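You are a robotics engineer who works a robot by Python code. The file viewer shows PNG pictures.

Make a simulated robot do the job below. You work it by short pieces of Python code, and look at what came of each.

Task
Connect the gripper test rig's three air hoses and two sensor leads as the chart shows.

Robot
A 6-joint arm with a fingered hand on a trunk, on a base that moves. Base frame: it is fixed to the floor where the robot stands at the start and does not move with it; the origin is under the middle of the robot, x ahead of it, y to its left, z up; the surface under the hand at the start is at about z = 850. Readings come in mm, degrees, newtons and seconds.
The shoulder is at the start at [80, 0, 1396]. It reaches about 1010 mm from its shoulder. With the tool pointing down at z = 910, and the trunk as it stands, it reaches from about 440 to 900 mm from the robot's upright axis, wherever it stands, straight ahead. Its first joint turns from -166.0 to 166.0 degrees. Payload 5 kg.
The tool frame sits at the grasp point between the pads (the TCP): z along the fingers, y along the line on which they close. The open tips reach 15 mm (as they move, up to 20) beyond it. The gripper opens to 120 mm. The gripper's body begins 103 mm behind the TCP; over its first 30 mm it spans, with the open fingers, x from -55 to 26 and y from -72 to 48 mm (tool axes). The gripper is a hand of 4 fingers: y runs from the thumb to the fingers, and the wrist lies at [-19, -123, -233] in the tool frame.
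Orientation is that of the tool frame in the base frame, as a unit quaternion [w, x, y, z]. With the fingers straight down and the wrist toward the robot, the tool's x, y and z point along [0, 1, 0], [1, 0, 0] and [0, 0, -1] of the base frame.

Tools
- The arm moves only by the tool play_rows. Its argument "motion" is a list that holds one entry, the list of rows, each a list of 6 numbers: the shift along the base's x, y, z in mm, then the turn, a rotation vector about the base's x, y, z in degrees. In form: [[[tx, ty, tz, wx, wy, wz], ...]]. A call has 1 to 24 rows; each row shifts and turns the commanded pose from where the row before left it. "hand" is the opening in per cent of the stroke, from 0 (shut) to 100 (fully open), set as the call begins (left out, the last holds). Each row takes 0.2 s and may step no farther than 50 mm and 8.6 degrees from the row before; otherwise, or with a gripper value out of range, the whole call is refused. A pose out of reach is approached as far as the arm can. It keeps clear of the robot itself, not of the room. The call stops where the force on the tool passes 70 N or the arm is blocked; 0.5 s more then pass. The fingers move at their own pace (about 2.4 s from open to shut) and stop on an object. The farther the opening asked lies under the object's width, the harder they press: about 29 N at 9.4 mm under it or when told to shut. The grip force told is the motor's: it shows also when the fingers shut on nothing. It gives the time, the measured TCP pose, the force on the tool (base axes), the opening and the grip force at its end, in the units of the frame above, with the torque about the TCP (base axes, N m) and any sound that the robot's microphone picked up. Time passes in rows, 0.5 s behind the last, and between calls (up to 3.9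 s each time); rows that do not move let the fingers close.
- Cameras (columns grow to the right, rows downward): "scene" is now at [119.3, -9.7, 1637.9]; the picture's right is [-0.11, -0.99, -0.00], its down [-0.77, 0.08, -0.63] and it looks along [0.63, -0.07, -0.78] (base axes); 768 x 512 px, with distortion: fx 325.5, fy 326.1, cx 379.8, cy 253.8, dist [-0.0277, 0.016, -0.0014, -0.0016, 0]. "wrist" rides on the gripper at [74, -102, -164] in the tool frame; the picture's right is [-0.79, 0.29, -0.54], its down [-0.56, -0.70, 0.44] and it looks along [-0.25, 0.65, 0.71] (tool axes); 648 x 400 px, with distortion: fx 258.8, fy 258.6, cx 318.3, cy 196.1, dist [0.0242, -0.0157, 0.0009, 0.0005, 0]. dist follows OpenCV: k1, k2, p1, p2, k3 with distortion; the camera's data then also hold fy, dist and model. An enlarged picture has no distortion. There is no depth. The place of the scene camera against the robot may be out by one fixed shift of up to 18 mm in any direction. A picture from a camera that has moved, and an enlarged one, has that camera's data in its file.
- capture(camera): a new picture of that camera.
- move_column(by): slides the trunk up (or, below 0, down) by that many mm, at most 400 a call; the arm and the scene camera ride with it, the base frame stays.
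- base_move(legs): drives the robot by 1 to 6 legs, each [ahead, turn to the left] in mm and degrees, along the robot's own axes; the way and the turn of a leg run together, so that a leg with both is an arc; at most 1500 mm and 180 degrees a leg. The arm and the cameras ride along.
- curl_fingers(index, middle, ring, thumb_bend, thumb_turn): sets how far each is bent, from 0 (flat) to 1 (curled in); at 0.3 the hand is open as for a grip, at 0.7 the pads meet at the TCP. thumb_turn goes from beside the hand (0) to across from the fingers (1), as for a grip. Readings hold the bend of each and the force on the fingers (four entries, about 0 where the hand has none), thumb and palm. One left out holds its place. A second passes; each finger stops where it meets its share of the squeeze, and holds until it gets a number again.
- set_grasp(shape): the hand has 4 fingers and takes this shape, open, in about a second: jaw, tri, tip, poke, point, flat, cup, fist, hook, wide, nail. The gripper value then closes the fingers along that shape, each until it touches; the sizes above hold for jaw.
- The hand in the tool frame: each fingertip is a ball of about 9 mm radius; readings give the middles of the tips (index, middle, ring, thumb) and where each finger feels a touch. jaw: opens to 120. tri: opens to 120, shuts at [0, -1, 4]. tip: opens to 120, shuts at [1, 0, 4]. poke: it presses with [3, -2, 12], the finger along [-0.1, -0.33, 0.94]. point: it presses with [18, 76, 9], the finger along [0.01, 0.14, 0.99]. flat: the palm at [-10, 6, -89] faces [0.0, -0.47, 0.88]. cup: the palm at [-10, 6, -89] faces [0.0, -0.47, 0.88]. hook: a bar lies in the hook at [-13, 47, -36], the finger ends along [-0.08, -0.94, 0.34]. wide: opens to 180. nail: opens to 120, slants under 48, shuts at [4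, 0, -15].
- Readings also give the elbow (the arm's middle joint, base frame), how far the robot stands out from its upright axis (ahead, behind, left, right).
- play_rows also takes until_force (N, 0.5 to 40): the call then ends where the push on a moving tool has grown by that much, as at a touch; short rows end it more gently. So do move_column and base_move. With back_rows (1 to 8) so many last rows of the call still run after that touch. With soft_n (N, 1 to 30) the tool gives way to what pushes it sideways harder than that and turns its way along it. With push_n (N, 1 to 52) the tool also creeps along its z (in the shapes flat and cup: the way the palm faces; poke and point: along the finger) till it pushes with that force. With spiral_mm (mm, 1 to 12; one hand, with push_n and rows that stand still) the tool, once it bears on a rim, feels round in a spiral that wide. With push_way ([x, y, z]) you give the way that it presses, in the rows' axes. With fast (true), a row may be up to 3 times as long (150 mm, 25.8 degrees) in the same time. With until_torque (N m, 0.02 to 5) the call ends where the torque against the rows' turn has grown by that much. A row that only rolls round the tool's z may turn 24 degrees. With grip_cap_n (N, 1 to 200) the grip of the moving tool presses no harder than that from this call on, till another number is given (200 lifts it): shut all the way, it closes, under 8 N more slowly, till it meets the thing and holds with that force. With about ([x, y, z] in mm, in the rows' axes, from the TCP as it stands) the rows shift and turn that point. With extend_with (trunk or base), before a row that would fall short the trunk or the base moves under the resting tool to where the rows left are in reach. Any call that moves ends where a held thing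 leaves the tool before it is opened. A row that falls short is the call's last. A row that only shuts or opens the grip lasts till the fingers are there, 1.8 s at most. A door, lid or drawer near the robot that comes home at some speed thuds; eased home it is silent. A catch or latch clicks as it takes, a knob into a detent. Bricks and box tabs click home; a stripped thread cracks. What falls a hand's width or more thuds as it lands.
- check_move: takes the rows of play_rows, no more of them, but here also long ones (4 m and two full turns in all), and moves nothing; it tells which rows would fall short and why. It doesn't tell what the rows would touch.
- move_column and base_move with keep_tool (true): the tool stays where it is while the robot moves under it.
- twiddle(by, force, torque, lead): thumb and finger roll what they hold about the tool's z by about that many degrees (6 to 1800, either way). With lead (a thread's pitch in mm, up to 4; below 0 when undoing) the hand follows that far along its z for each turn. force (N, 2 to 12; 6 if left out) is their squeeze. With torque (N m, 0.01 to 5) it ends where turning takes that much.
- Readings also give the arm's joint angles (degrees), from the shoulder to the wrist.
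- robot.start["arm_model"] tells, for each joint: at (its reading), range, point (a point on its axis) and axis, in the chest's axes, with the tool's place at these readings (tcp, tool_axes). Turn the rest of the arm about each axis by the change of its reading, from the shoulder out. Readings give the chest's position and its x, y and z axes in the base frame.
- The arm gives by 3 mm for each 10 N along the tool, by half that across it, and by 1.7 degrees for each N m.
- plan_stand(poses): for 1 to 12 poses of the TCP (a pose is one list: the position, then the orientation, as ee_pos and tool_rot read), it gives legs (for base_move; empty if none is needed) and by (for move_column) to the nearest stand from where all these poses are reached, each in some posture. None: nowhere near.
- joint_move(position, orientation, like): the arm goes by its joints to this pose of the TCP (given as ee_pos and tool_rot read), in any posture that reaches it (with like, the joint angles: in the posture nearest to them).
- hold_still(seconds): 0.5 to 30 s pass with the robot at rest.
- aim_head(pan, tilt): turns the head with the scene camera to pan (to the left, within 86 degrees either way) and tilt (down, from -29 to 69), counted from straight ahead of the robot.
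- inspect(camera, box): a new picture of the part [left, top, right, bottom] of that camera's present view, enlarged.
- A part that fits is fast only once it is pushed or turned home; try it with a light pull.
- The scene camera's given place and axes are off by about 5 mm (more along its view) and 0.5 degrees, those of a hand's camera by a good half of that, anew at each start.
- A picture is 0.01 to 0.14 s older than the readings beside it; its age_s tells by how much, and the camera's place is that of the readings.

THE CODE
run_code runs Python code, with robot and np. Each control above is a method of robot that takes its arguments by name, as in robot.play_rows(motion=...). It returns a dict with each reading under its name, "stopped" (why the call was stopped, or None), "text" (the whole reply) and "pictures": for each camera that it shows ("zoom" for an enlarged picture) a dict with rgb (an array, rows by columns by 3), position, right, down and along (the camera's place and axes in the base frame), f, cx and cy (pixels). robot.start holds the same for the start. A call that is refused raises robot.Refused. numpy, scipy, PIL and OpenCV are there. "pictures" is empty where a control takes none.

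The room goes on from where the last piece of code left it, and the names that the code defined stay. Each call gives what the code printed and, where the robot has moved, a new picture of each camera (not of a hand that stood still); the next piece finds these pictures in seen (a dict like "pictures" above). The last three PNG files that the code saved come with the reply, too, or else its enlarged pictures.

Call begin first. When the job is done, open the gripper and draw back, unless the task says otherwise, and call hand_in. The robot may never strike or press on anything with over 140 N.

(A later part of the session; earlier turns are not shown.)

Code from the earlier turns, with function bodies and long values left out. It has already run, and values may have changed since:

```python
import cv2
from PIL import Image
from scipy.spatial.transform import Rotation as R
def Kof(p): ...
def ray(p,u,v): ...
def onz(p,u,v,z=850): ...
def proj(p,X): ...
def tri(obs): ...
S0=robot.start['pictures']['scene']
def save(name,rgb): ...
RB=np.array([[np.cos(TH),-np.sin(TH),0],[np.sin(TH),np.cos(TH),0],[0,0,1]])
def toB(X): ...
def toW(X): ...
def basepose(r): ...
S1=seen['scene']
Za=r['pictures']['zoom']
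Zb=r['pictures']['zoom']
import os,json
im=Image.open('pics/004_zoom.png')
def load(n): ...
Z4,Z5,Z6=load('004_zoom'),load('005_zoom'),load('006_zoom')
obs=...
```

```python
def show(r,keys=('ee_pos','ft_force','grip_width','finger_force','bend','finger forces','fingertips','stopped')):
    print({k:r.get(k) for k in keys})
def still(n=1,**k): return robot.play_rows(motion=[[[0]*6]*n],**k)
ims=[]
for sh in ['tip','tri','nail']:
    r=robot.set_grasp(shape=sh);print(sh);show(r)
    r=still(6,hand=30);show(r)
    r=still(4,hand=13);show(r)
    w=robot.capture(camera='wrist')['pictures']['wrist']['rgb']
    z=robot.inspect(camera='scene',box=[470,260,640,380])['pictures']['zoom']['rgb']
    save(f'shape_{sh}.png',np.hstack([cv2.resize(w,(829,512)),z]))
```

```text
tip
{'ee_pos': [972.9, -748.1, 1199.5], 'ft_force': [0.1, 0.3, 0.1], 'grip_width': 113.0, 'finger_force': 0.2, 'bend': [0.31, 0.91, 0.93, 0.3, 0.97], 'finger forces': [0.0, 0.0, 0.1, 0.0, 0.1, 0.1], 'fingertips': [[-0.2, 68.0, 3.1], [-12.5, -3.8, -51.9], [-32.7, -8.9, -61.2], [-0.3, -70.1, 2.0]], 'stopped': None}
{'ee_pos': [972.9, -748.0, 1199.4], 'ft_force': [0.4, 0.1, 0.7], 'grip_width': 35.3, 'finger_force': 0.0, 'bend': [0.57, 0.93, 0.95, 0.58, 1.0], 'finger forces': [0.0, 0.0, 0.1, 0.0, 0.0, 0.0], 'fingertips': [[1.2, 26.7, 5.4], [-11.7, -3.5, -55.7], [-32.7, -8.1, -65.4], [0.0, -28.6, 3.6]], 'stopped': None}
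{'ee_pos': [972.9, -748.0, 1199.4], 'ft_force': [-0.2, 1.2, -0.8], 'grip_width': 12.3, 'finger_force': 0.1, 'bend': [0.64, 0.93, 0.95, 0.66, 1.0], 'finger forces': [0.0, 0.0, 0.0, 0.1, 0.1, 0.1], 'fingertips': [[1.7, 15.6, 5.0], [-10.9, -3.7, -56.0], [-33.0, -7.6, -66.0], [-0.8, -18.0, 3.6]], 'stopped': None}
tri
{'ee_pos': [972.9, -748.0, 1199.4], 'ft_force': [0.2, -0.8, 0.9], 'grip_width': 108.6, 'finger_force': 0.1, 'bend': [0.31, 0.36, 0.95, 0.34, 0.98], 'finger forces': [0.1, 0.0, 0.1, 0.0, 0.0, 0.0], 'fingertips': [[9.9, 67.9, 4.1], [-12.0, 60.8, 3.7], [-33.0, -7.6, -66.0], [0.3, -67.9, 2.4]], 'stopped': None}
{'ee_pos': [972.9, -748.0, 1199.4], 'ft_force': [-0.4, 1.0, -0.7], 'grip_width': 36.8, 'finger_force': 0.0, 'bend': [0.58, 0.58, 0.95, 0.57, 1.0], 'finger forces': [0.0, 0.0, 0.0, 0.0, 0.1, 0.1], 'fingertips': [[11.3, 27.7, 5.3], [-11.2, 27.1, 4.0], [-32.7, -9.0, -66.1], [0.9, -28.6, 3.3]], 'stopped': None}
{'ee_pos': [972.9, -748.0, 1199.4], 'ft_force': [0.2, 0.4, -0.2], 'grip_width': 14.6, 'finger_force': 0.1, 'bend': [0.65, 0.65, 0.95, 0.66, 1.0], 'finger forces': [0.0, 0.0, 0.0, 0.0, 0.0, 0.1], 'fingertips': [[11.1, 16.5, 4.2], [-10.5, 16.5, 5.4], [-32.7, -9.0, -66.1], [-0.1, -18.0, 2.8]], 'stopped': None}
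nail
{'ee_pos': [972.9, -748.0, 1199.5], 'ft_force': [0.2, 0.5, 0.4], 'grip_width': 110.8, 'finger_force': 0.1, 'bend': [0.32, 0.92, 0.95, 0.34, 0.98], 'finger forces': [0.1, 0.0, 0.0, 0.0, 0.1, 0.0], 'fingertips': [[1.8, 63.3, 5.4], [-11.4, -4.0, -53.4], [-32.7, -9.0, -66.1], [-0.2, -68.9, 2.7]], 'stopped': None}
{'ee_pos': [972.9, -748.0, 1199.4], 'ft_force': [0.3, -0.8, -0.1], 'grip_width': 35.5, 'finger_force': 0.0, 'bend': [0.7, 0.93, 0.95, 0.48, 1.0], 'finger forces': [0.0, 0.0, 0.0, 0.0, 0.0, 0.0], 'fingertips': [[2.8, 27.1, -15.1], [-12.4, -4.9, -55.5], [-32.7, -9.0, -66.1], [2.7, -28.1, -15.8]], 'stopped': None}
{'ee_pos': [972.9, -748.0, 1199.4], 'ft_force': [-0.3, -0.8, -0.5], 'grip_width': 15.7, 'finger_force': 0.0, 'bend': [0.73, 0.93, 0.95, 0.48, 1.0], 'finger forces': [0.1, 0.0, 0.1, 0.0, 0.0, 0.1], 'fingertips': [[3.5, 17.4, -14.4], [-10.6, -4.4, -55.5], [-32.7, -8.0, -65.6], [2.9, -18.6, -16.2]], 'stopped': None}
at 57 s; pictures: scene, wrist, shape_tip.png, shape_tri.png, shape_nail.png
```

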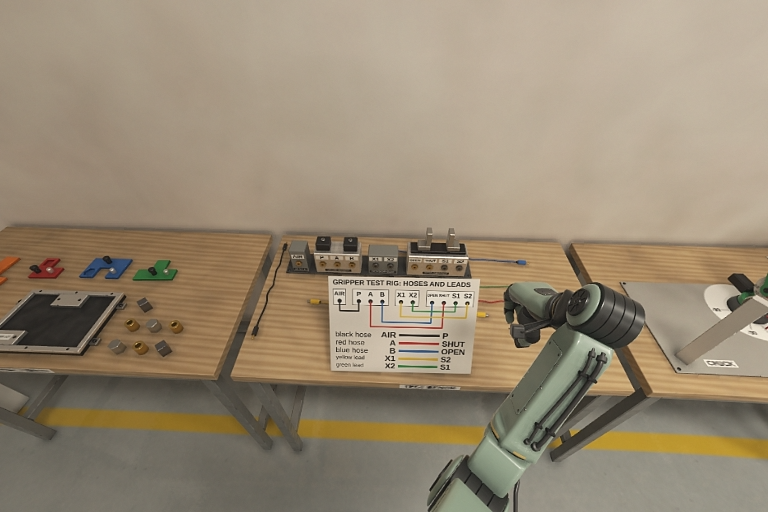

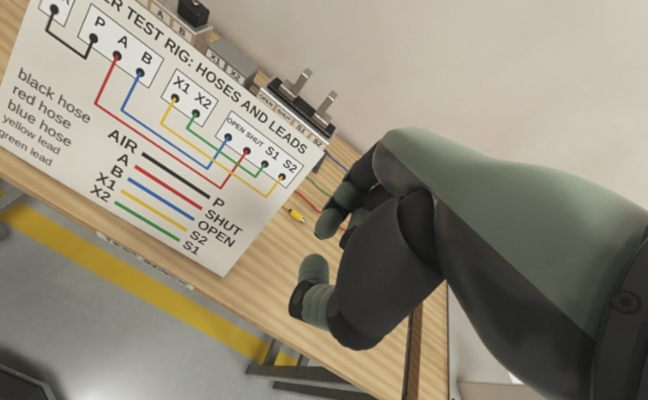

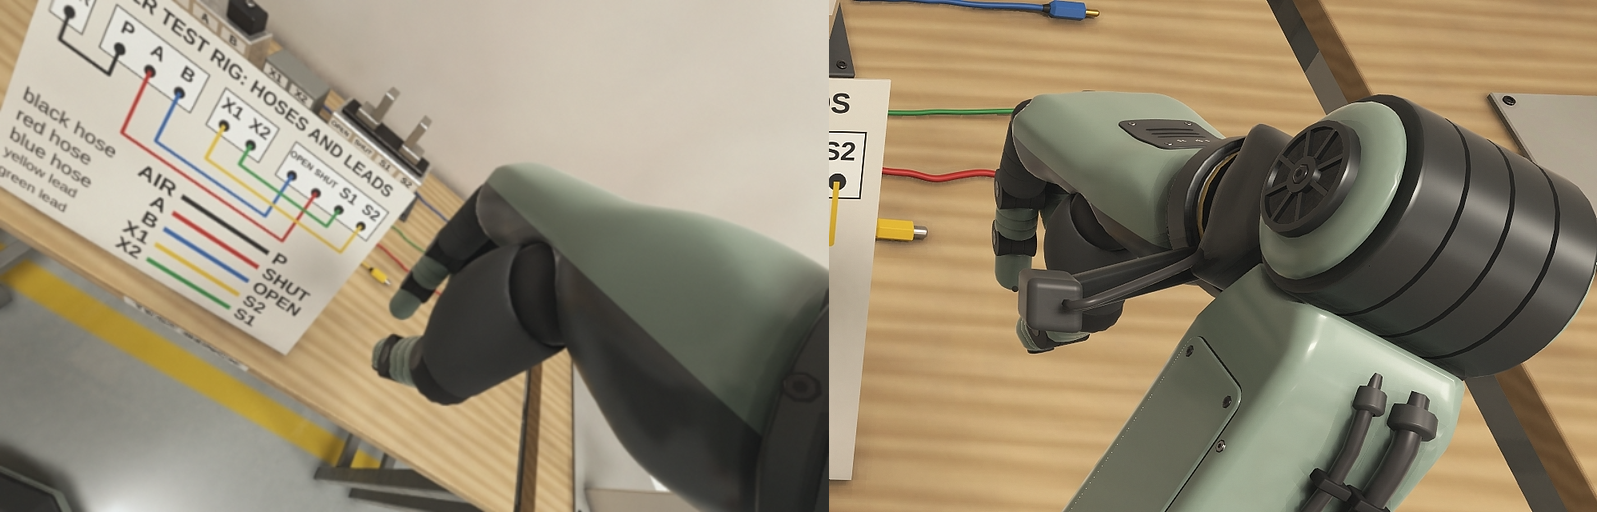

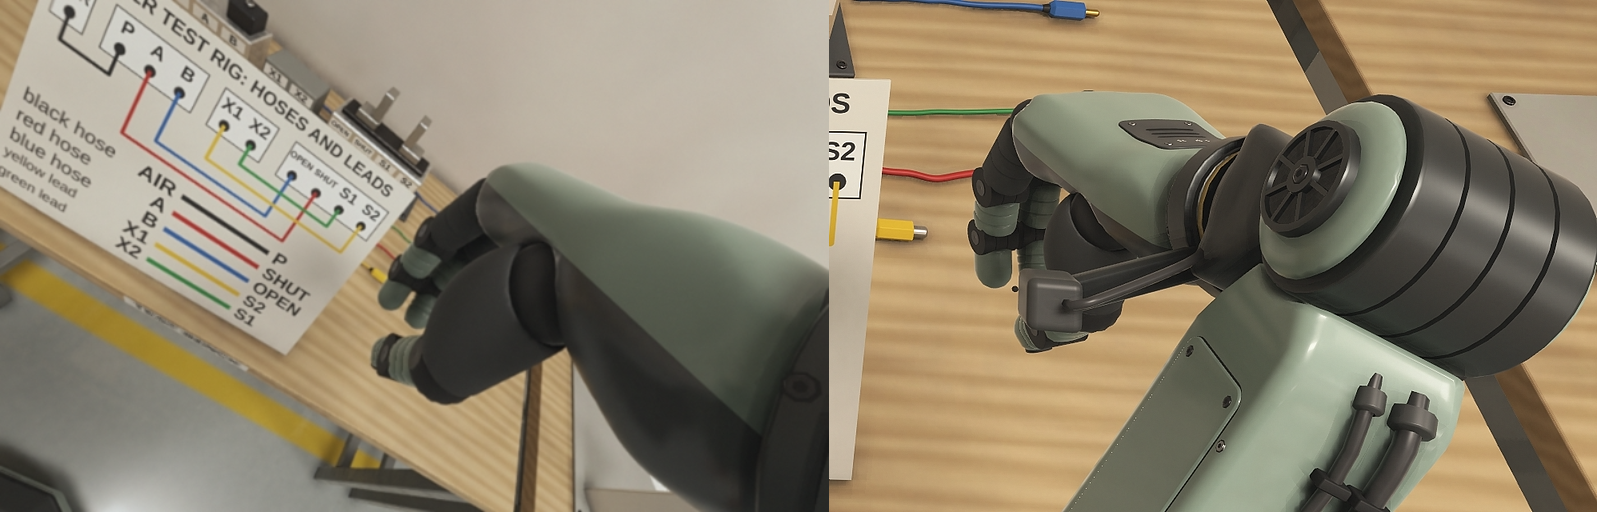

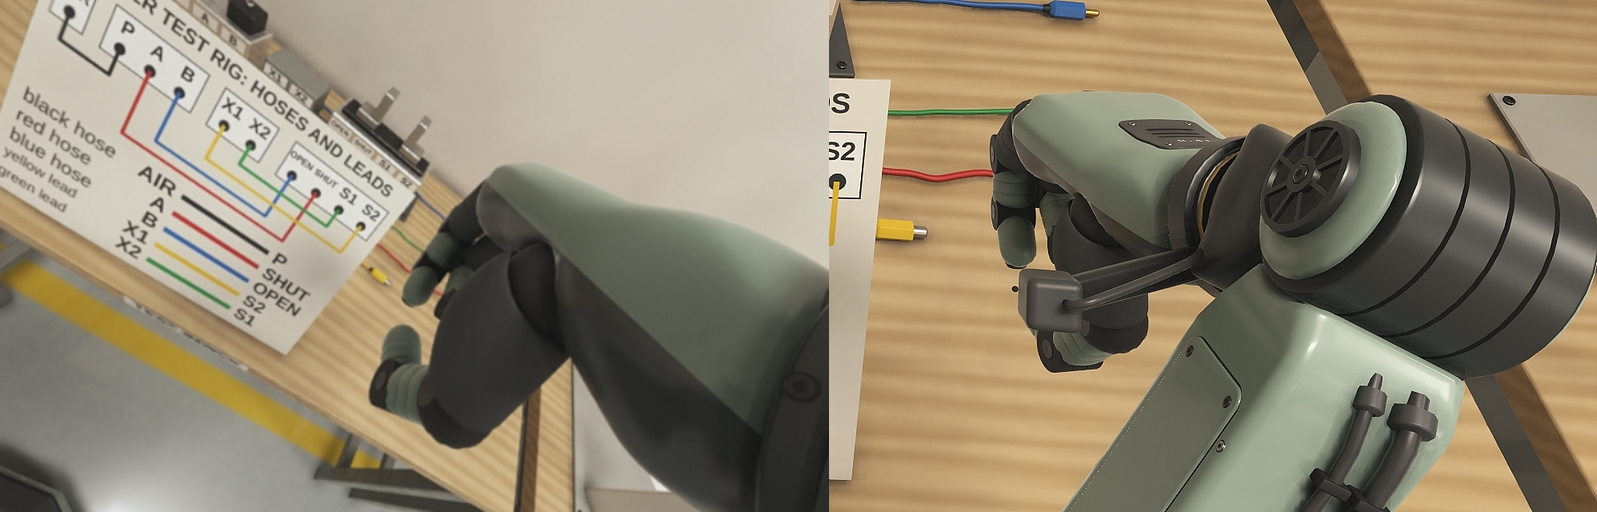

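```python
from scipy.optimize import least_squares
AM=robot.start['arm_model'];JI=[0,1,3,4,5,6]
AT=np.array(AM['at']);AX=np.array(AM['axis']);PT=np.array(AM['point']);RG=np.array(AM['range'])
T0=np.array(AM['tool_axes']).T;TCP0=np.array(AM['tcp'])
WR0=np.array([385.8,-305.2,-113.4])
def fk(q):
    Rm=np.eye(3);t=np.zeros(3);fr={}
    for j in JI:
        Rj=R.from_rotvec(AX[j]/np.linalg.norm(AX[j])*np.radians(q[j]-AT[j])).as_matrix()
        t=t+Rm@(PT[j]-Rj@PT[j]);Rm=Rm@Rj;fr[j]=(Rm.copy(),t.copy())
    return Rm@TCP0+t,Rm@T0,fr
def q2m(q): return R.from_quat([q[1],q[2],q[3],q[0]]).as_matrix()
def m2q(M):
    q=R.from_matrix(M).as_quat();return [float(q[3]),float(q[0]),float(q[1]),float(q[2])]
def Rz(a): return R.from_euler('z',a,degrees=True).as_matrix()
# chest in bench frame: (pos, rot)
def chestB(r): return toB(r['chest position']),RB.T@np.array(r['chest axes']).T
def stand(u,v,h,z=1559): return np.array([u,v,z],float),Rz(h)
def ik(ch,p,M,q0):
    pc=ch[1].T@(np.array(p,float)-ch[0]);Mc=ch[1].T@M
    def f(x):
        q=np.zeros(7);q[JI]=x;P,T,_=fk(q)
        return np.r_[P-pc,200*R.from_matrix(T@Mc.T).as_rotvec()]
    x0=np.clip(np.array(q0,float)[JI],RG[JI,0]+.1,RG[JI,1]-.1)
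    s=least_squares(f,x0,bounds=(RG[JI,0],RG[JI,1]),max_nfev=40,xtol=1e-5,ftol=1e-5)
    q=np.zeros(7);q[JI]=s.x;return q,float(np.linalg.norm(s.fun))
def ori(yaw,tilt=0,roll=0):
    # yaw: heading of tool x in bench frame (90 = toward rig); tilt>0 leans the hand back (to -x); roll>0 lifts wrist over the TCP
    M=np.array([[1,0,0],[0,-1,0],[0,0,-1.]])
    return Rz(yaw)@R.from_euler('x',roll,degrees=True).as_matrix()@R.from_euler('y',-tilt,degrees=True).as_matrix()@M
def spheres(ch,q):
    P,T,fr=fk(q);S=[]
    def seg(a,b,rad,n,name):
        for s in np.linspace(0,1,n): S.append((a+(b-a)*s,rad,name))
    tf=lambda j,x:fr[j][0]@x+fr[j][1]
    el=tf(1,PT[3]);seg(PT[1],el,60,6,'upper');S.append((el,75,'elbow'))
    w=tf(4,WR0);seg(tf(3,PT[4]-AX[4]*90),w,52,12,'fore')
    a=fr[4][0]@AX[5];seg(w-a*35,w+a*35,62,3,'wrist')
    tl=lambda x:P+T@np.array(x,float)
    seg(tl([-19,-123,-233]),tl([-15,-45,-130]),42,4,'hand');seg(tl([-15,-30,-115]),tl([-15,10,-90]),45,2,'palm')
    seg(tl([74,-102,-164]),tl([20,-100,-190]),20,4,'cam')
    return [(ch[1]@c+ch[0],rad,n) for c,rad,n in S]
def dbox(c,lo,hi): return np.linalg.norm(np.maximum(0,np.maximum(np.array(lo)-c,c-np.array(hi))))
CH0=np.array([296,25,850.]);CHe=np.array([0,156,265.]);CHl=np.linalg.norm(CHe);CHe/=CHl;CHn=np.cross([1,0,0],CHe)
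def dchart(c):
    d=c-CH0;return dbox(np.array([d[0],d@CHe,d@CHn]),[0,0,-3],[420,CHl,3])
BOX=dict(rig=([90,416,850],[760,490,975]),sol=([190,425,850],[350,480,1002]),jaws=([585,440,850],[700,480,1046]),wall=([-3000,655,0],[4000,900,3000]),table=([-1300,0,800],[2600,650,850]))
def clear(ch,q):
    best=(1e9,'','')
    for c,rad,n in spheres(ch,q):
        for k,d in [('chart',dchart(c))]+[(k,dbox(c,*b)) for k,b in BOX.items()]:
            if d-rad<best[0]: best=(round(float(d-rad)),n,k)
    return best
r=robot.hold_still(seconds=0.5);ch=chestB(r);P,T,_=fk(r['joint angles']);print(ch[1]@P+ch[0],toB(r['ee_pos']))
print(ori(90),ori(90,15)@np.array([-19,-123,-233]),ori(90,0,15)@np.array([-19,-123,-233]))
PORT=dict(AIR=125,P=215,A=270,B=325,X1=414,X2=468,OPEN=558,SHUT=613,S1=669,S2=724)
seeds=[[0,30,0,40,60,-80,-60],[0,30,0,40,-60,-80,60],[0,30,0,40,90,-80,0],[0,30,0,40,-90,80,0],[0,30,0,40,120,80,0]]
def bestik(ch,p,M):
    out=[]
    for s in seeds:
        q,e=ik(ch,p,M,s)
        if e<1 and not any(np.abs(q-o).max()<2 for o in out): out.append(q)
    return out
import time;t=time.time()
for st in [(450,-300,90),(450,-230,90),(100,-300,70)]:
    ch=stand(*st);print(st)
    for k in ['AIR','B','X2','OPEN','S2']:
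        for q in bestik(ch,[PORT[k],385,909],ori(90,10)): print('  ',k,q.round(),clear(ch,q))
print(time.time()-t)
```

```text
[ 734.96  -23.72 1199.27] [ 734.63  -24.06 1199.4 ]
[[ 0.  1.  0.]
 [ 1. -0.  0.]
 [ 0.  0. -1.]] [-123.    -78.66  220.14] [-58.5 -19.  256.9]
(450, -300, 90)
   B [-24.  38.   0.  36. -37. -85. 125.] (18, 'fore', 'chart')
   B [-24.  38.   0.  37. 143.  85. -55.] (18, 'fore', 'chart')
   X2 [-11.  28.   0.  55. -38. -83. 109.] (-15, 'fore', 'chart')
   X2 [-11.  28.   0.  55. 142.  83. -71.] (-15, 'fore', 'chart')
   OPEN [ -2.  26.   0.  58. -38. -78. 101.] (-18, 'fore', 'chart')
   OPEN [ -2.  26.   0.  58. 142.  78. -79.] (-18, 'fore', 'chart')
   S2 [ 15.  30.   0.  51. -37. -66.  89.] (-10, 'fore', 'chart')
   S2 [ 15.  30.   0.  51. 143.  66. -91.] (-10, 'fore', 'chart')
(450, -230, 90)
   B [-28.  24.   0.  61. -37. -95. 121.] (-15, 'fore', 'chart')
   B [-28.  24.   0.  61. 143.  95. -59.] (-15, 'fore', 'chart')
   X2 [-12.  16.   0.  74. -38. -89. 106.] (-31, 'fore', 'chart')
   X2 [-12.  16.   0.  74. 142.  89. -74.] (-31, 'fore', 'chart')
   OPEN [ -2.  14.   0.  76. -38. -83.  97.] (-34, 'fore', 'chart')
   OPEN [ -2.  14.   0.  76. 142.  83. -83.] (-34, 'fore', 'chart')
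   S2 [ 18.  18.   0.  71. -34. -70.  82.] (-28, 'fore', 'chart')
   S2 [ 18.  18.   0.  71. 146.  70. -98.] (-28, 'fore', 'chart')
(100, -300, 70)
   AIR [-33.  29.   0.  52. -38. -83. 111.] (20, 'palm', 'rig')
   AIR [-33.  29.   0.  52. 142.  83. -69.] (20, 'palm', 'rig')
   B [-12.  28.   0.  55. -37. -72.  94.] (20, 'palm', 'rig')
   B [-12.  28.   0.  55. 143.  72. -86.] (20, 'palm', 'rig')
   X2 [  2.  36.   0.  40. -37. -58.  86.] (3, 'fore', 'chart')
   X2 [  2.  36.   0.  41. 143.  58. -94.] (3, 'fore', 'chart')
3.107654571533203
at 57 s; pictures: scene, wrist
```

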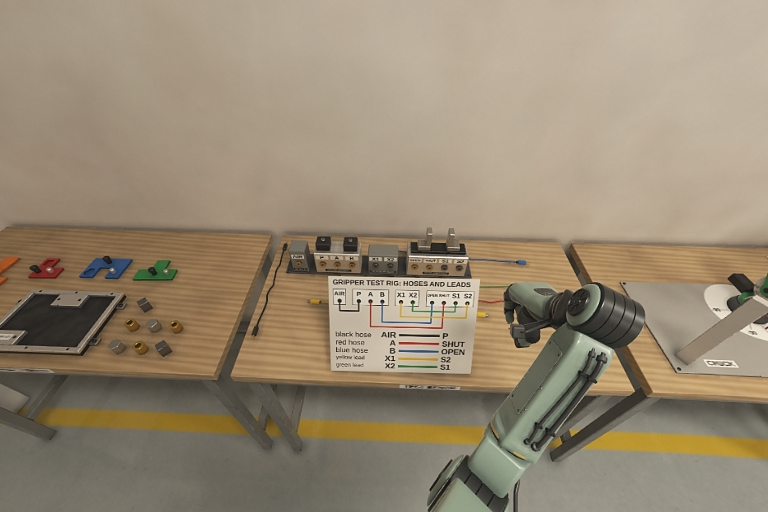

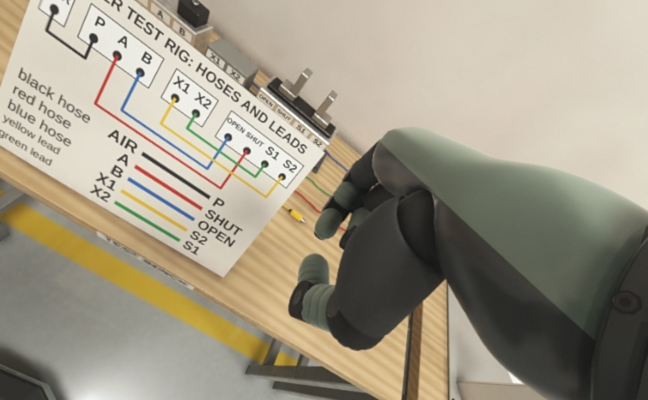

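```python
r=robot.hold_still(seconds=0.5);ch=chestB(r)
z=robot.inspect(camera='scene',box=[360,260,738,512])['pictures']['zoom']
im=z['rgb'].copy()
for c,rad,n in spheres(ch,r['joint angles']):
    w=toW(c);uv=proj(z,w)[0];d=(w-z['position'])@z['along']
    if d>100: cv2.circle(im,(int(uv[0]),int(uv[1])),int(rad*z['f']/d),(255,0,0) if n=='fore' else (0,0,255),1)
save('ov.png',im)
for tilt,roll in [(0,0),(10,0),(0,15),(0,28),(10,20),(-10,20)]:
    print('tilt,roll',tilt,roll)
    for v in [-250,-290,-320,-345,-370,-390]:
        ch=stand(500,v,90);o=[]
        for k,pv,pz in [('OPEN',390,909),('OPEN',360,909),('S2',390,909),('S2',360,909)]:
            q,e=ik(ch,[PORT[k],pv,pz],ori(90,tilt,roll),seeds[1]);o.append((round(q[3]),clear(ch,q)) if e<1 else None)
        print('  ',v,o)
```

```text
tilt,roll 0 0
   -250 [(60, (-9, 'fore', 'chart')), (68, (-20, 'fore', 'chart')), (59, (-7, 'fore', 'chart')), (67, (-19, 'fore', 'chart'))]
   -290 [(46, (3, 'palm', 'rig')), (57, (-8, 'fore', 'chart')), (44, (3, 'palm', 'rig')), (55, (-6, 'fore', 'chart'))]
   -320 [(29, (3, 'palm', 'rig')), (46, (3, 'fore', 'chart')), (25, (3, 'palm', 'rig')), (44, (6, 'fore', 'chart'))]
   -345 [None, (33, (18, 'fore', 'chart')), None, (29, (8, 'cam', 'jaws'))]
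   -370 [None, None, None, None]
   -390 [None, None, None, None]
tilt,roll 10 0
   -250 [(69, (-27, 'fore', 'chart')), (76, (-33, 'fore', 'chart')), (68, (-26, 'fore', 'chart')), (75, (-31, 'fore', 'chart'))]
   -290 [(59, (-18, 'fore', 'chart')), (67, (-27, 'fore', 'chart')), (57, (-16, 'fore', 'chart')), (65, (-25, 'fore', 'chart'))]
   -320 [(48, (-7, 'fore', 'chart')), (59, (-21, 'fore', 'chart')), (46, (-4, 'fore', 'chart')), (57, (-19, 'fore', 'chart'))]
   -345 [(37, (7, 'fore', 'chart')), (50, (-14, 'fore', 'chart')), (33, (11, 'fore', 'chart')), (48, (-12, 'fore', 'chart'))]
   -370 [None, (39, (-4, 'fore', 'chart')), None, (36, (-1, 'fore', 'chart'))]
   -390 [None, (25, (10, 'fore', 'chart')), None, (17, (18, 'fore', 'chart'))]
tilt,roll 0 15
   -250 [(66, (-2, 'fore', 'chart')), (74, (-10, 'fore', 'chart')), (59, (0, 'palm', 'rig')), (67, (-5, 'fore', 'chart'))]
   -290 [(54, (0, 'palm', 'rig')), (64, (1, 'fore', 'chart')), (45, (0, 'palm', 'rig')), (56, (9, 'fore', 'chart'))]
   -320 [(42, (0, 'palm', 'rig')), (54, (11, 'fore', 'chart')), (27, (0, 'palm', 'rig')), (45, (23, 'fore', 'chart'))]
   -345 [(23, (0, 'palm', 'rig')), (44, (22, 'fore', 'chart')), None, (31, (28, 'palm', 'rig'))]
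   -370 [None, (29, (28, 'palm', 'rig')), None, None]
   -390 [None, None, None, None]
tilt,roll 0 28
   -250 [(67, (-3, 'palm', 'rig')), (74, (-6, 'fore', 'chart')), (54, (0, 'palm', 'rig')), (63, (5, 'fore', 'chart'))]
   -290 [(55, (-3, 'palm', 'rig')), (64, (5, 'fore', 'chart')), (37, (0, 'palm', 'rig')), (50, (21, 'fore', 'chart'))]
   -320 [(42, (-3, 'palm', 'rig')), (55, (16, 'fore', 'chart')), None, (37, (28, 'palm', 'rig'))]
   -345 [(25, (-3, 'palm', 'rig')), (45, (27, 'palm', 'rig')), None, None]
   -370 [None, (30, (27, 'palm', 'rig')), None, None]
   -390 [None, None, None, None]
tilt,roll 10 20
   -250 [(76, (-13, 'fore', 'chart')), (82, (-15, 'fore', 'chart')), (68, (-5, 'fore', 'chart')), (75, (-10, 'fore', 'chart'))]
   -290 [(66, (-4, 'fore', 'chart')), (73, (-10, 'fore', 'chart')), (57, (6, 'fore', 'chart')), (65, (-3, 'fore', 'chart'))]
   -320 [(57, (5, 'fore', 'chart')), (66, (-4, 'fore', 'chart')), (46, (13, 'palm', 'rig')), (57, (4, 'fore', 'chart'))]
   -345 [(48, (13, 'palm', 'rig')), (58, (1, 'fore', 'chart')), (33, (13, 'palm', 'rig')), (48, (11, 'fore', 'chart'))]
   -370 [(35, (13, 'palm', 'rig')), (50, (9, 'fore', 'chart')), None, (36, (22, 'fore', 'chart'))]
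   -390 [None, (41, (17, 'fore', 'chart')), None, (14, (42, 'fore', 'chart'))]
tilt,roll -10 20
   -250 [(55, (-15, 'palm', 'rig')), (64, (2, 'fore', 'chart')), (43, (-15, 'palm', 'rig')), (54, (13, 'palm', 'rig'))]
   -290 [(37, (-15, 'palm', 'rig')), (51, (13, 'palm', 'rig')), None, (37, (13, 'palm', 'rig'))]
   -320 [None, (37, (13, 'palm', 'rig')), None, None]
   -345 [None, None, None, None]
   -370 [None, None, None, None]
   -390 [None, None, None, None]
at 58 s; pictures: scene, wrist, ov.png
```

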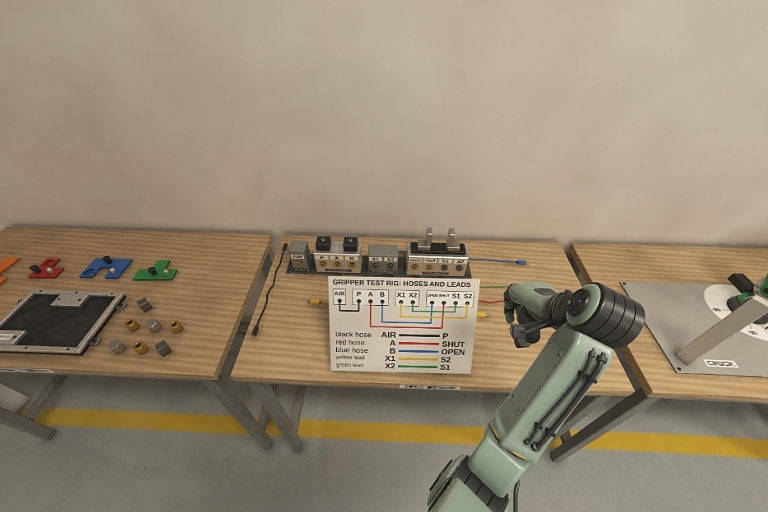

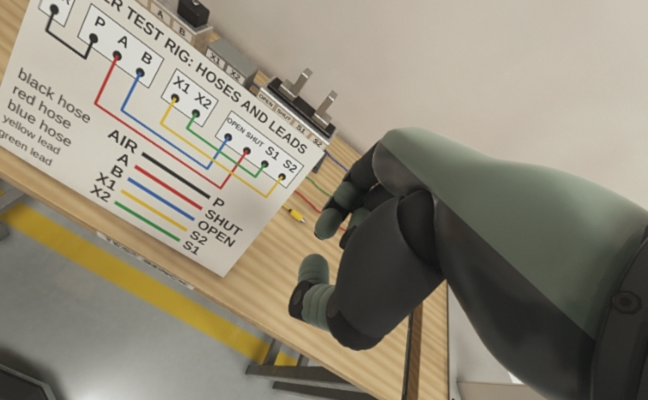

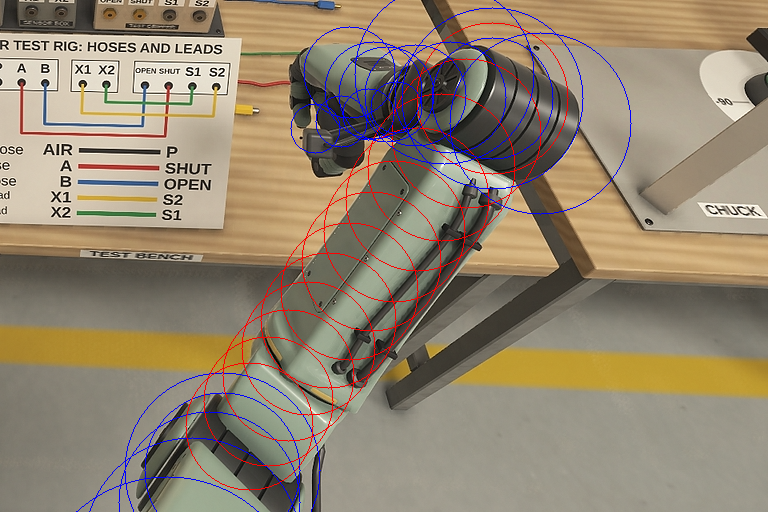

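```python
import datetime;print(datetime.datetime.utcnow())
CUR={'r':r}
def upd(r): CUR['r']=r;return r
def pose(r=None):
    r=r or CUR['r'];return toB(r['ee_pos']),RB.T@q2m(r['tool_rot'])
def angles(M):
    A=M@np.array([[1,0,0],[0,-1,0],[0,0,-1.]]).T
    y,ro,t=R.from_matrix(A).as_euler('ZXY',degrees=True);return np.array([y,-t,ro])
def st(r=None):
    r=r or CUR['r'];p,M=pose(r)
    print('p',p,'ytr',angles(M),'F',np.array(r['ft_force'])@RB,'w',r['grip_width'],'gf',r['finger_force'],'q',np.round(r['joint angles']),'base',np.array(basepose(r)).round(1),'cz',r['chest position'][2],'stop',r['stopped'])
def spheres(ch,q):
    P,T,fr=fk(q);S=[]
    def seg(a,b,rad,n,name):
        for s in np.linspace(0,1,n): S.append((a+(b-a)*s,rad,name))
    tf=lambda j,x:fr[j][0]@x+fr[j][1]
    el=tf(1,PT[3]);seg(PT[1],el,60,6,'upper');S.append((el,70,'elbow'))
    w=tf(4,WR0);seg(tf(3,PT[4]-AX[4]*90),w,50,16,'fore')
    a=fr[4][0]@AX[5];seg(w-a*20,w+a*20,50,3,'wrist')
    tl=lambda x:P+T@np.array(x,float)
    seg(tl([-19,-123,-233]),tl([-15,-45,-130]),42,4,'hand')
    for x in (8,-35): seg(tl([x,-50,-115]),tl([x,25,-100]),20,3,'palm')
    seg(tl([74,-102,-164]),tl([20,-100,-190]),20,4,'cam')
    return [(ch[1]@c+ch[0],rad,n) for c,rad,n in S]
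def plan(p,M,step=25,astep=6,frm=None):
    p0,M0=frm or pose();p=np.array(p,float)
    rv=R.from_matrix(M@M0.T).as_rotvec(degrees=True)
    n=max(1,int(np.ceil(max(np.linalg.norm(p-p0)/step,np.linalg.norm(rv)/astep))))
    rows=[list(map(float,np.r_[RB@(p-p0)/n,RB@rv/n]))]*n
    way=[(p0+(p-p0)*(i+1)/n,R.from_rotvec(rv*(i+1)/n,degrees=True).as_matrix()@M0) for i in range(n)]
    return rows,way
def checkway(way,ch=None,q=None):
    ch=ch or chestB(CUR['r']);q=np.array(CUR['r']['joint angles']) if q is None else q
    worst=(1e9,);emax=0;jump=0
    k=max(1,len(way)//12)
    for i,(p,M) in enumerate(way):
        if i%k and i<len(way)-1: continue
        q2,e=ik(ch,p,M,q);jump=max(jump,np.abs(q2-q).max()/k);q=q2;emax=max(emax,e);c=clear(ch,q)
        if c[0]<worst[0]: worst=c
    return worst,round(emax,1),round(jump),q
def go(p=None,M=None,d=None,step=25,astep=6,minc=5,hand=None,quiet=False,**k):
    p0,M0=pose()
    if p is None: p=p0+(np.array(d,float) if d is not None else 0)
    if M is None: M=M0
    rows,way=plan(p,M,step,astep)
    w,e,j,q=checkway(way)
    if w[0]<minc or e>1.5 or j>40: raise RuntimeError(f'not moved: clearance {w} ikerr {e} jump {j} q {q.round()}')
    if hand is not None: k['hand']=hand
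    for i in range(0,len(rows),24):
        r=upd(robot.play_rows(motion=[rows[i:i+24]],**k))
        if r['stopped']: break
    if not quiet: print('clr',w,end=' ');st()
    if r['stopped'] and 'until_force' not in k: raise RuntimeError(r['text'])
    return r
def cap(c): return robot.capture(camera=c)['pictures'][c]
def zoom(c,X,half,p=None):
    p=p or cap(c);uv=proj(p,toW(X))[0];H,W=p['rgb'].shape[:2];hw=half;hh=half*H/W
    x=min(max(uv[0],hw),W-hw);y=min(max(uv[1],hh),H-hh)
    return robot.inspect(camera=c,box=[int(round(x-hw)),int(round(y-hh)),int(round(x+hw)),int(round(y+hh))])['pictures']['zoom']
st()
upd(robot.set_grasp(shape='tri'))
p,M=pose()
go(p=[600,-80,1230],M=ori(240))
```

```text
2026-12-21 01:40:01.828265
p [ 734.63  -24.06 1199.4 ] ytr [-177.44   -0.      0.  ] F [0.11 0.63 0.2 ] w 15.7 gf 0.1 q [  45.   23.    0.  119.   27. -112.  -28.] base [ 466.2 -545.6   92.5] cz 1545.4 stop None
Traceback (most recent call last):
  File "code14", line 64, in <module>
    go(p=[600,-80,1230],M=ori(240))
    ~~^^^^^^^^^^^^^^^^^^^^^^^^^^^^^
  File "code14", line 48, in go
    if w[0]<minc or e>1.5 or j>40: raise RuntimeError(f'not moved: clearance {w} ikerr {e} jump {j} q {q.round()}')
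                                   ^^^^^^^^^^^^^^^^^^^^^^^^^^^^^^^^^^^^^^^^^^^^^^^^^^^^^^^^^^^^^^^^^^^^^^^^^^^^^^^^
RuntimeError: not moved: clearance (240, 'palm', 'chart') ikerr 76.9 jump 4 q [  44.   13.    0.  129.   58. -115.  -56.]
at 59 s; pictures: scene, wrist
```

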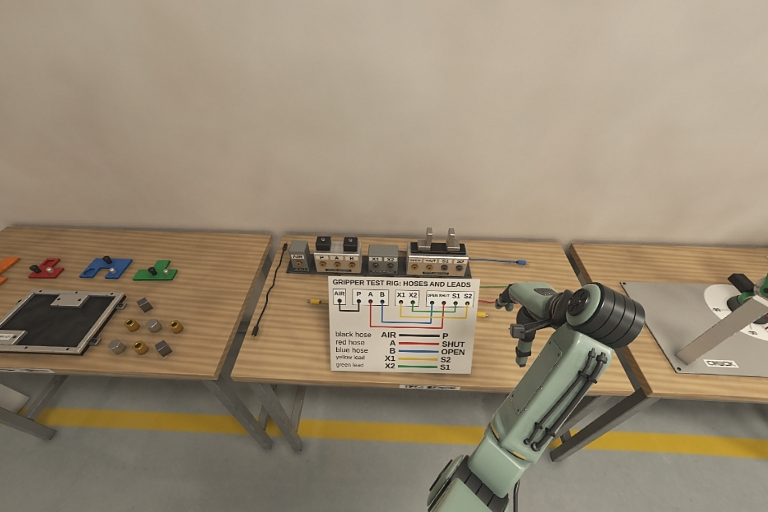

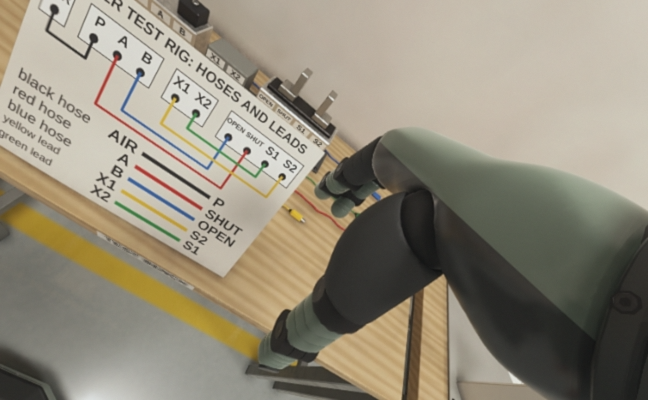

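```python
upd(robot.hold_still(seconds=0.5))
go(p=[600,-130,1000],M=ori(180,0,0))
go(p=[600,-130,960],M=ori(180,0,30))
```

```text
clr (216, 'palm', 'chart') p [ 600.42 -128.53 1000.3 ] ytr [-179.76   -0.04    0.11] F [-0.49  0.1   0.3 ] w 118.0 gf 0.0 q [ 38. -15.   0. 127.  21. -81. -34.] base [ 466.2 -545.6   92.5] cz 1545.4 stop None
clr (142, 'palm', 'chart') p [ 599.   -130.71  959.2 ] ytr [179.59  -0.04  30.11] F [ 0.31 -0.66  0.  ] w 118.0 gf 0.0 q [  26.    1.    0.  110.    3. -104.  -23.] base [ 466.2 -545.6   92.5] cz 1545.4 stop None
at 63 s; pictures: scene, wrist
```

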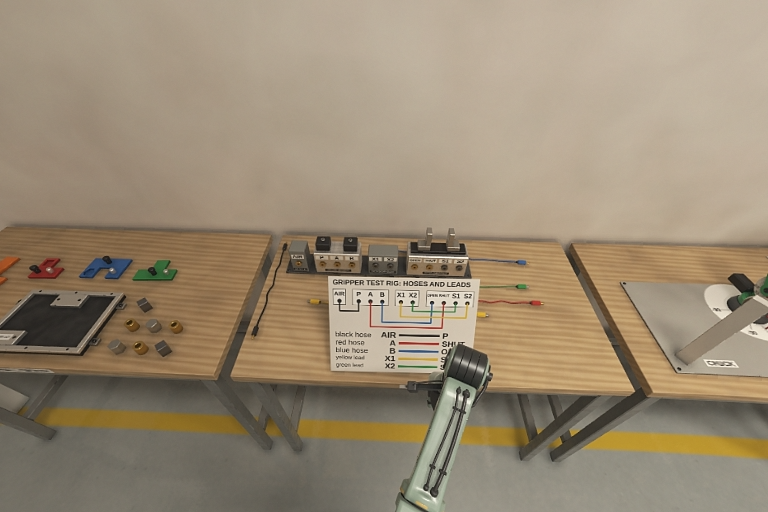

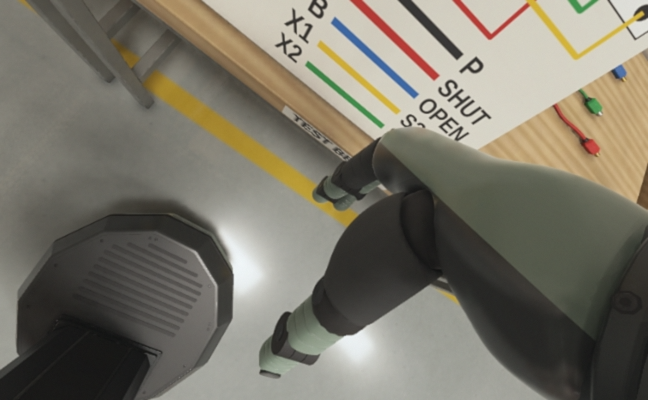

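```python
S2=seen['scene'];W2=seen['wrist']
for uv in [(297,448),(266,447),(522,458),(555,459)]: print('leg',toB(onz(S2,*uv,0)))
print('legs wrist',toB(onz(W2,148,106,0)),toB(onz(W2,108,81,0)))
for uv in [(233,290),(160,212),(20,290),(180,385)]: print('base',toB(onz(W2,*uv,150))-[466,-545,0])
def onB(p,u,v,z=858): return toB(onz(p,u,v,z))
for n,uv in dict(blkF=(284,246),blkN=(254,331),yL=(314,301),yR=(482,314),rR=(535,302),gR=(520,286),bR=(521,262),backL=(281,236),backR=(559,242),frontR=(634,392)).items(): print(n,onB(S2,*uv))
for stn in [(-20,-280,90,1300),(-20,-280,90,1250),(-20,-280,90,1350)]:
    ch=stand(*stn)
    for p,M in [([35,550,858],ori(85,5)),([35,550,950],ori(85,5)),([215,390,909],ori(90,5)),([125,390,909],ori(90,5)),([55,150,858],ori(270,5))]:
        q,e=ik(ch,p,M,seeds[1]);print(stn,p,q.round(),round(e),clear(ch,q))
```

```text
leg [38.42 13.36  0.  ]
leg [-115.33   10.61    0.  ]
leg [1136.16   14.12    0.  ]
leg [1295.17   15.68    0.  ]
legs wrist [72.75 16.37  0.  ] [-77.39  10.99   0.  ]
base [246.18 156.31 150.  ]
base [-106.46  266.34  150.  ]
base [-281.64 -113.19  150.  ]
base [ 269.76 -182.84  150.  ]
blkF [ 20.58 551.81 858.  ]
blkN [ 23.05 143.61 858.  ]
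yL [199.11 274.83 858.  ]
yR [789.97 243.86 858.  ]
rR [989.99 302.73 858.  ]
gR [954.99 375.25 858.  ]
bR [991.39 500.6  858.  ]
backL [ -8.17 613.27 858.  ]
backR [1186.7   626.49  858.  ]
frontR [1184.99  -11.9   858.  ]
(-20, -280, 90, 1300) [35, 550, 858] [ -6.  68.   0.  12. -37. -84. 107.] 3 (15, 'palm', 'rig')
(-20, -280, 90, 1300) [35, 550, 950] [  -6.   64.    0.   36.  -38. -101.   95.] 0 (17, 'cam', 'wall')
(-20, -280, 90, 1300) [215, 390, 909] [  12.   34.    0.   90.  -37. -107.   64.] 0 (16, 'palm', 'sol')
(-20, -280, 90, 1300) [125, 390, 909] [   2.   32.    0.   93.  -40. -112.   69.] 0 (24, 'palm', 'rig')
(-20, -280, 90, 1300) [55, 150, 858] [  29.    1.    0.  123.   45. -115.  -86.] 91 (45, 'fore', 'table')
(-20, -280, 90, 1250) [35, 550, 858] [ -6.  64.   0.  29. -37. -95.  99.] 0 (17, 'cam', 'wall')
(-20, -280, 90, 1250) [35, 550, 950] [  -6.   66.    0.   40.  -39. -106.   91.] 0 (17, 'cam', 'wall')
(-20, -280, 90, 1250) [215, 390, 909] [  12.   37.    0.   93.  -38. -112.   60.] 0 (16, 'palm', 'sol')
(-20, -280, 90, 1250) [125, 390, 909] [   2.   35.    0.   96.  -43. -115.   65.] 8 (18, 'elbow', 'table')
(-20, -280, 90, 1250) [55, 150, 858] [  30.    2.    0.  128.   50. -115.  -81.] 111 (19, 'fore', 'table')
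(-20, -280, 90, 1350) [35, 550, 858] [ -5.  64.   0.  12. -38. -79. 110.] 12 (11, 'palm', 'rig')
(-20, -280, 90, 1350) [35, 550, 950] [ -6.  64.   0.  27. -37. -94. 100.] 0 (17, 'cam', 'wall')
(-20, -280, 90, 1350) [215, 390, 909] [  12.   31.    0.   86.  -36. -101.   68.] 0 (16, 'palm', 'sol')
(-20, -280, 90, 1350) [125, 390, 909] [   2.   29.    0.   89.  -39. -107.   74.] 0 (24, 'palm', 'rig')
(-20, -280, 90, 1350) [55, 150, 858] [  27.    2.    0.  115.   41. -115.  -92.] 69 (54, 'palm', 'table')
at 63 s; pictures: none, as the robot has not moved
```

```python
BOX['wall']=([-3000,635,0],[4000,900,3000])
LEGS=np.array([[55,12],[-95,12],[1140,12],[1295,12],[-1200,12]])
def wrap(a): return (a+180)%360-180
def bm(legs,**k):
    r=upd(robot.base_move(legs=[[float(a),float(b)] for a,b in legs],**k))
    if r['stopped']: print(r['text']);raise RuntimeError('base stopped')
    return r
def turn_to(h,tol=0.7,**k):
    for i in range(3):
        e=wrap(h-basepose(CUR['r'])[2])
        if abs(e)<tol: break
        bm([[0,e]],**k)
def drive_to(u,v,back=False,**k):
    u0,v0,h0=basepose(CUR['r'])
    for s in np.linspace(0,1,30):
        x=np.array([u0+(u-u0)*s,v0+(v-v0)*s]);assert np.linalg.norm(LEGS-x,axis=1).min()>312,x
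    a=np.degrees(np.arctan2(v-v0,u-u0));turn_to(a+180 if back else a,**k)
    for i in range(3):
        u0,v0,h0=basepose(CUR['r']);d=(u-u0)*np.cos(np.radians(h0))+(v-v0)*np.sin(np.radians(h0))
        if abs(d)<5: break
        bm([[np.clip(d*(0.97 if abs(d)>150 else 1),-1500,1500),0]],**k)
    print('base',np.array(basepose(CUR['r'])).round(1))
go(p=[600,-80,1120],M=ori(130,0,0))
go(p=[600,-40,1150],M=ori(120,0,0),hand=40)
drive_to(-520,-545)
drive_to(-345,-215)
r=upd(robot.aim_head(pan=-8,tilt=52));st()
```

```text
clr (150, 'palm', 'chart') p [ 600.3   -82.25 1121.  ] ytr [130.07   0.08  -0.24] F [0.59 0.39 0.8 ] w 118.0 gf 0.1 q [  12.   -2.    0.  137.  -24. -104.   28.] base [ 466.2 -545.6   92.5] cz 1545.4 stop None
clr (220, 'palm', 'chart') p [ 598.62  -40.4  1148.6 ] ytr [119.84  -0.16  -0.02] F [-0.24 -0.34 -0.9 ] w 71.8 gf 0.0 q [   8.    8.    0.  131.  -32. -112.   35.] base [ 466.3 -545.7   92.5] cz 1545.4 stop None
base [-518.4 -537.   178.9]
base [-342.2 -215.    61.9]
p [  25.51  150.46 1148.9 ] ytr [89.1  -0.15 -0.06] F [ 0.05  0.71 -0.1 ] w 48.8 gf 0.1 q [   8.    8.    0.  131.  -32. -112.   34.] base [-342.3 -215.1   61.9] cz 1544.5 stop None
at 90 s; pictures: scene, wrist
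```

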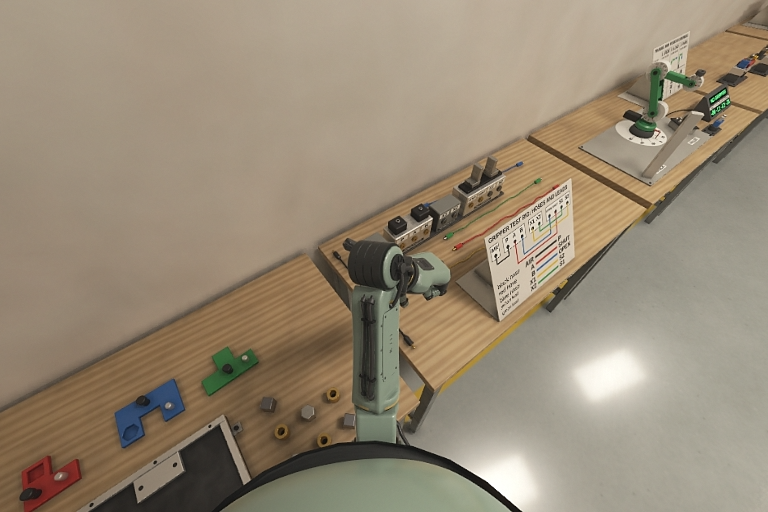

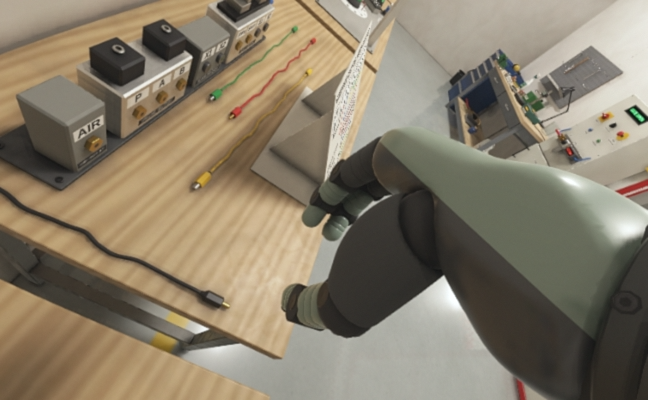

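```python
PP={k:np.array([u,408.,909.]) for k,u in PORT.items()}
VIEWS=[]
def toolview(p,r=None):
    r=r or CUR['r'];p=dict(p);p['tp']=np.array(r['ee_pos']);p['tM']=q2m(r['tool_rot']);return p
def portviews(names,half=54):
    w=cap('wrist');out=[]
    for k in names:
        uv=proj(w,toW(PP[k]))[0]
        if not(20<uv[0]<628 and 15<uv[1]<385): continue
        z=toolview(zoom('wrist',PP[k],half,w));z['name']=k;VIEWS.append(z);out.append(len(VIEWS)-1)
    return out
def crop(z,X,hw=80,sc=2,mark=False):
    uv=proj(z,toW(X))[0];x0,y0=int(round(uv[0]))-hw,int(round(uv[1]))-hw
    A=np.array([[sc,0,-x0*sc+(sc-1)/2],[0,sc,-y0*sc+(sc-1)/2]],float)
    im=cv2.warpAffine(z['rgb'],A,(2*hw*sc,2*hw*sc),flags=cv2.INTER_CUBIC)
    return im,(x0,y0,sc)
def rect(z,C,ex,ey,half=16,ppm=8):
    # picture of the plane through C (bench frame), ex to the right, ey up
    g=(np.arange(2*half*ppm)-(half*ppm-.5))/ppm;X,Y=np.meshgrid(g,-g)
    P=np.array(C)+X.reshape(-1,1)*np.array(ex)+Y.reshape(-1,1)*np.array(ey)
    uv=proj(z,toW(P)).reshape(X.shape+(2,)).astype(np.float32)
    return cv2.remap(z['rgb'],uv[...,0],uv[...,1],cv2.INTER_CUBIC)
def sheet(ims,n,name):
    ims=list(ims)
    while len(ims)%n: ims.append(np.zeros_like(ims[0]))
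    save(name,np.vstack([np.hstack(ims[i:i+n]) for i in range(0,len(ims),n)]))
ids=[]
for p,M in [([110,280,950],ori(90,0)),([170,280,930],ori(140,0,-10)),([190,300,930],ori(175,0,-20))]:
    go(p=p,M=M);upd(robot.hold_still(seconds=0.5));ids+=portviews(['AIR','P','A','B'])
print([(i,VIEWS[i]['name']) for i in ids])
sheet([rect(VIEWS[i],PP[VIEWS[i]['name']],[1,0,0],[0,0,1],20,8) for i in ids],4,'ports.png')
```

```text
clr (128, 'palm', 'rig') p [106.44 276.33 950.3 ] ytr [89.97 -0.09 -0.21] F [0.08 0.21 0.1 ] w 48.8 gf 0.0 q [  7.  17.   0.  82. -30. -78.  55.] base [-342.3 -215.1   61.9] cz 1544.5 stop None
clr (118, 'palm', 'rig') p [171.26 282.44 929.6 ] ytr [139.91  -0.01  -9.68] F [-0.76  0.26 -0.3 ] w 48.8 gf 0.0 q [ 25.  16.   0.  77.  13. -47. -18.] base [-342.3 -215.1   61.9] cz 1544.5 stop None
clr (61, 'hand', 'chart') p [191.   299.98 928.7 ] ytr [175.46  -0.27 -20.12] F [-0.38 -0.33 -0.4 ] w 48.8 gf 0.0 q [ 35.  30.   0.  49.  58. -58. -83.] base [-342.3 -215.1   61.9] cz 1545.3 stop None
[(0, 'AIR'), (1, 'P'), (2, 'A'), (3, 'B'), (4, 'AIR'), (5, 'P'), (6, 'A'), (7, 'B'), (8, 'AIR'), (9, 'P'), (10, 'A'), (11, 'B')]
at 98 s; pictures: scene, wrist, ports.png
```

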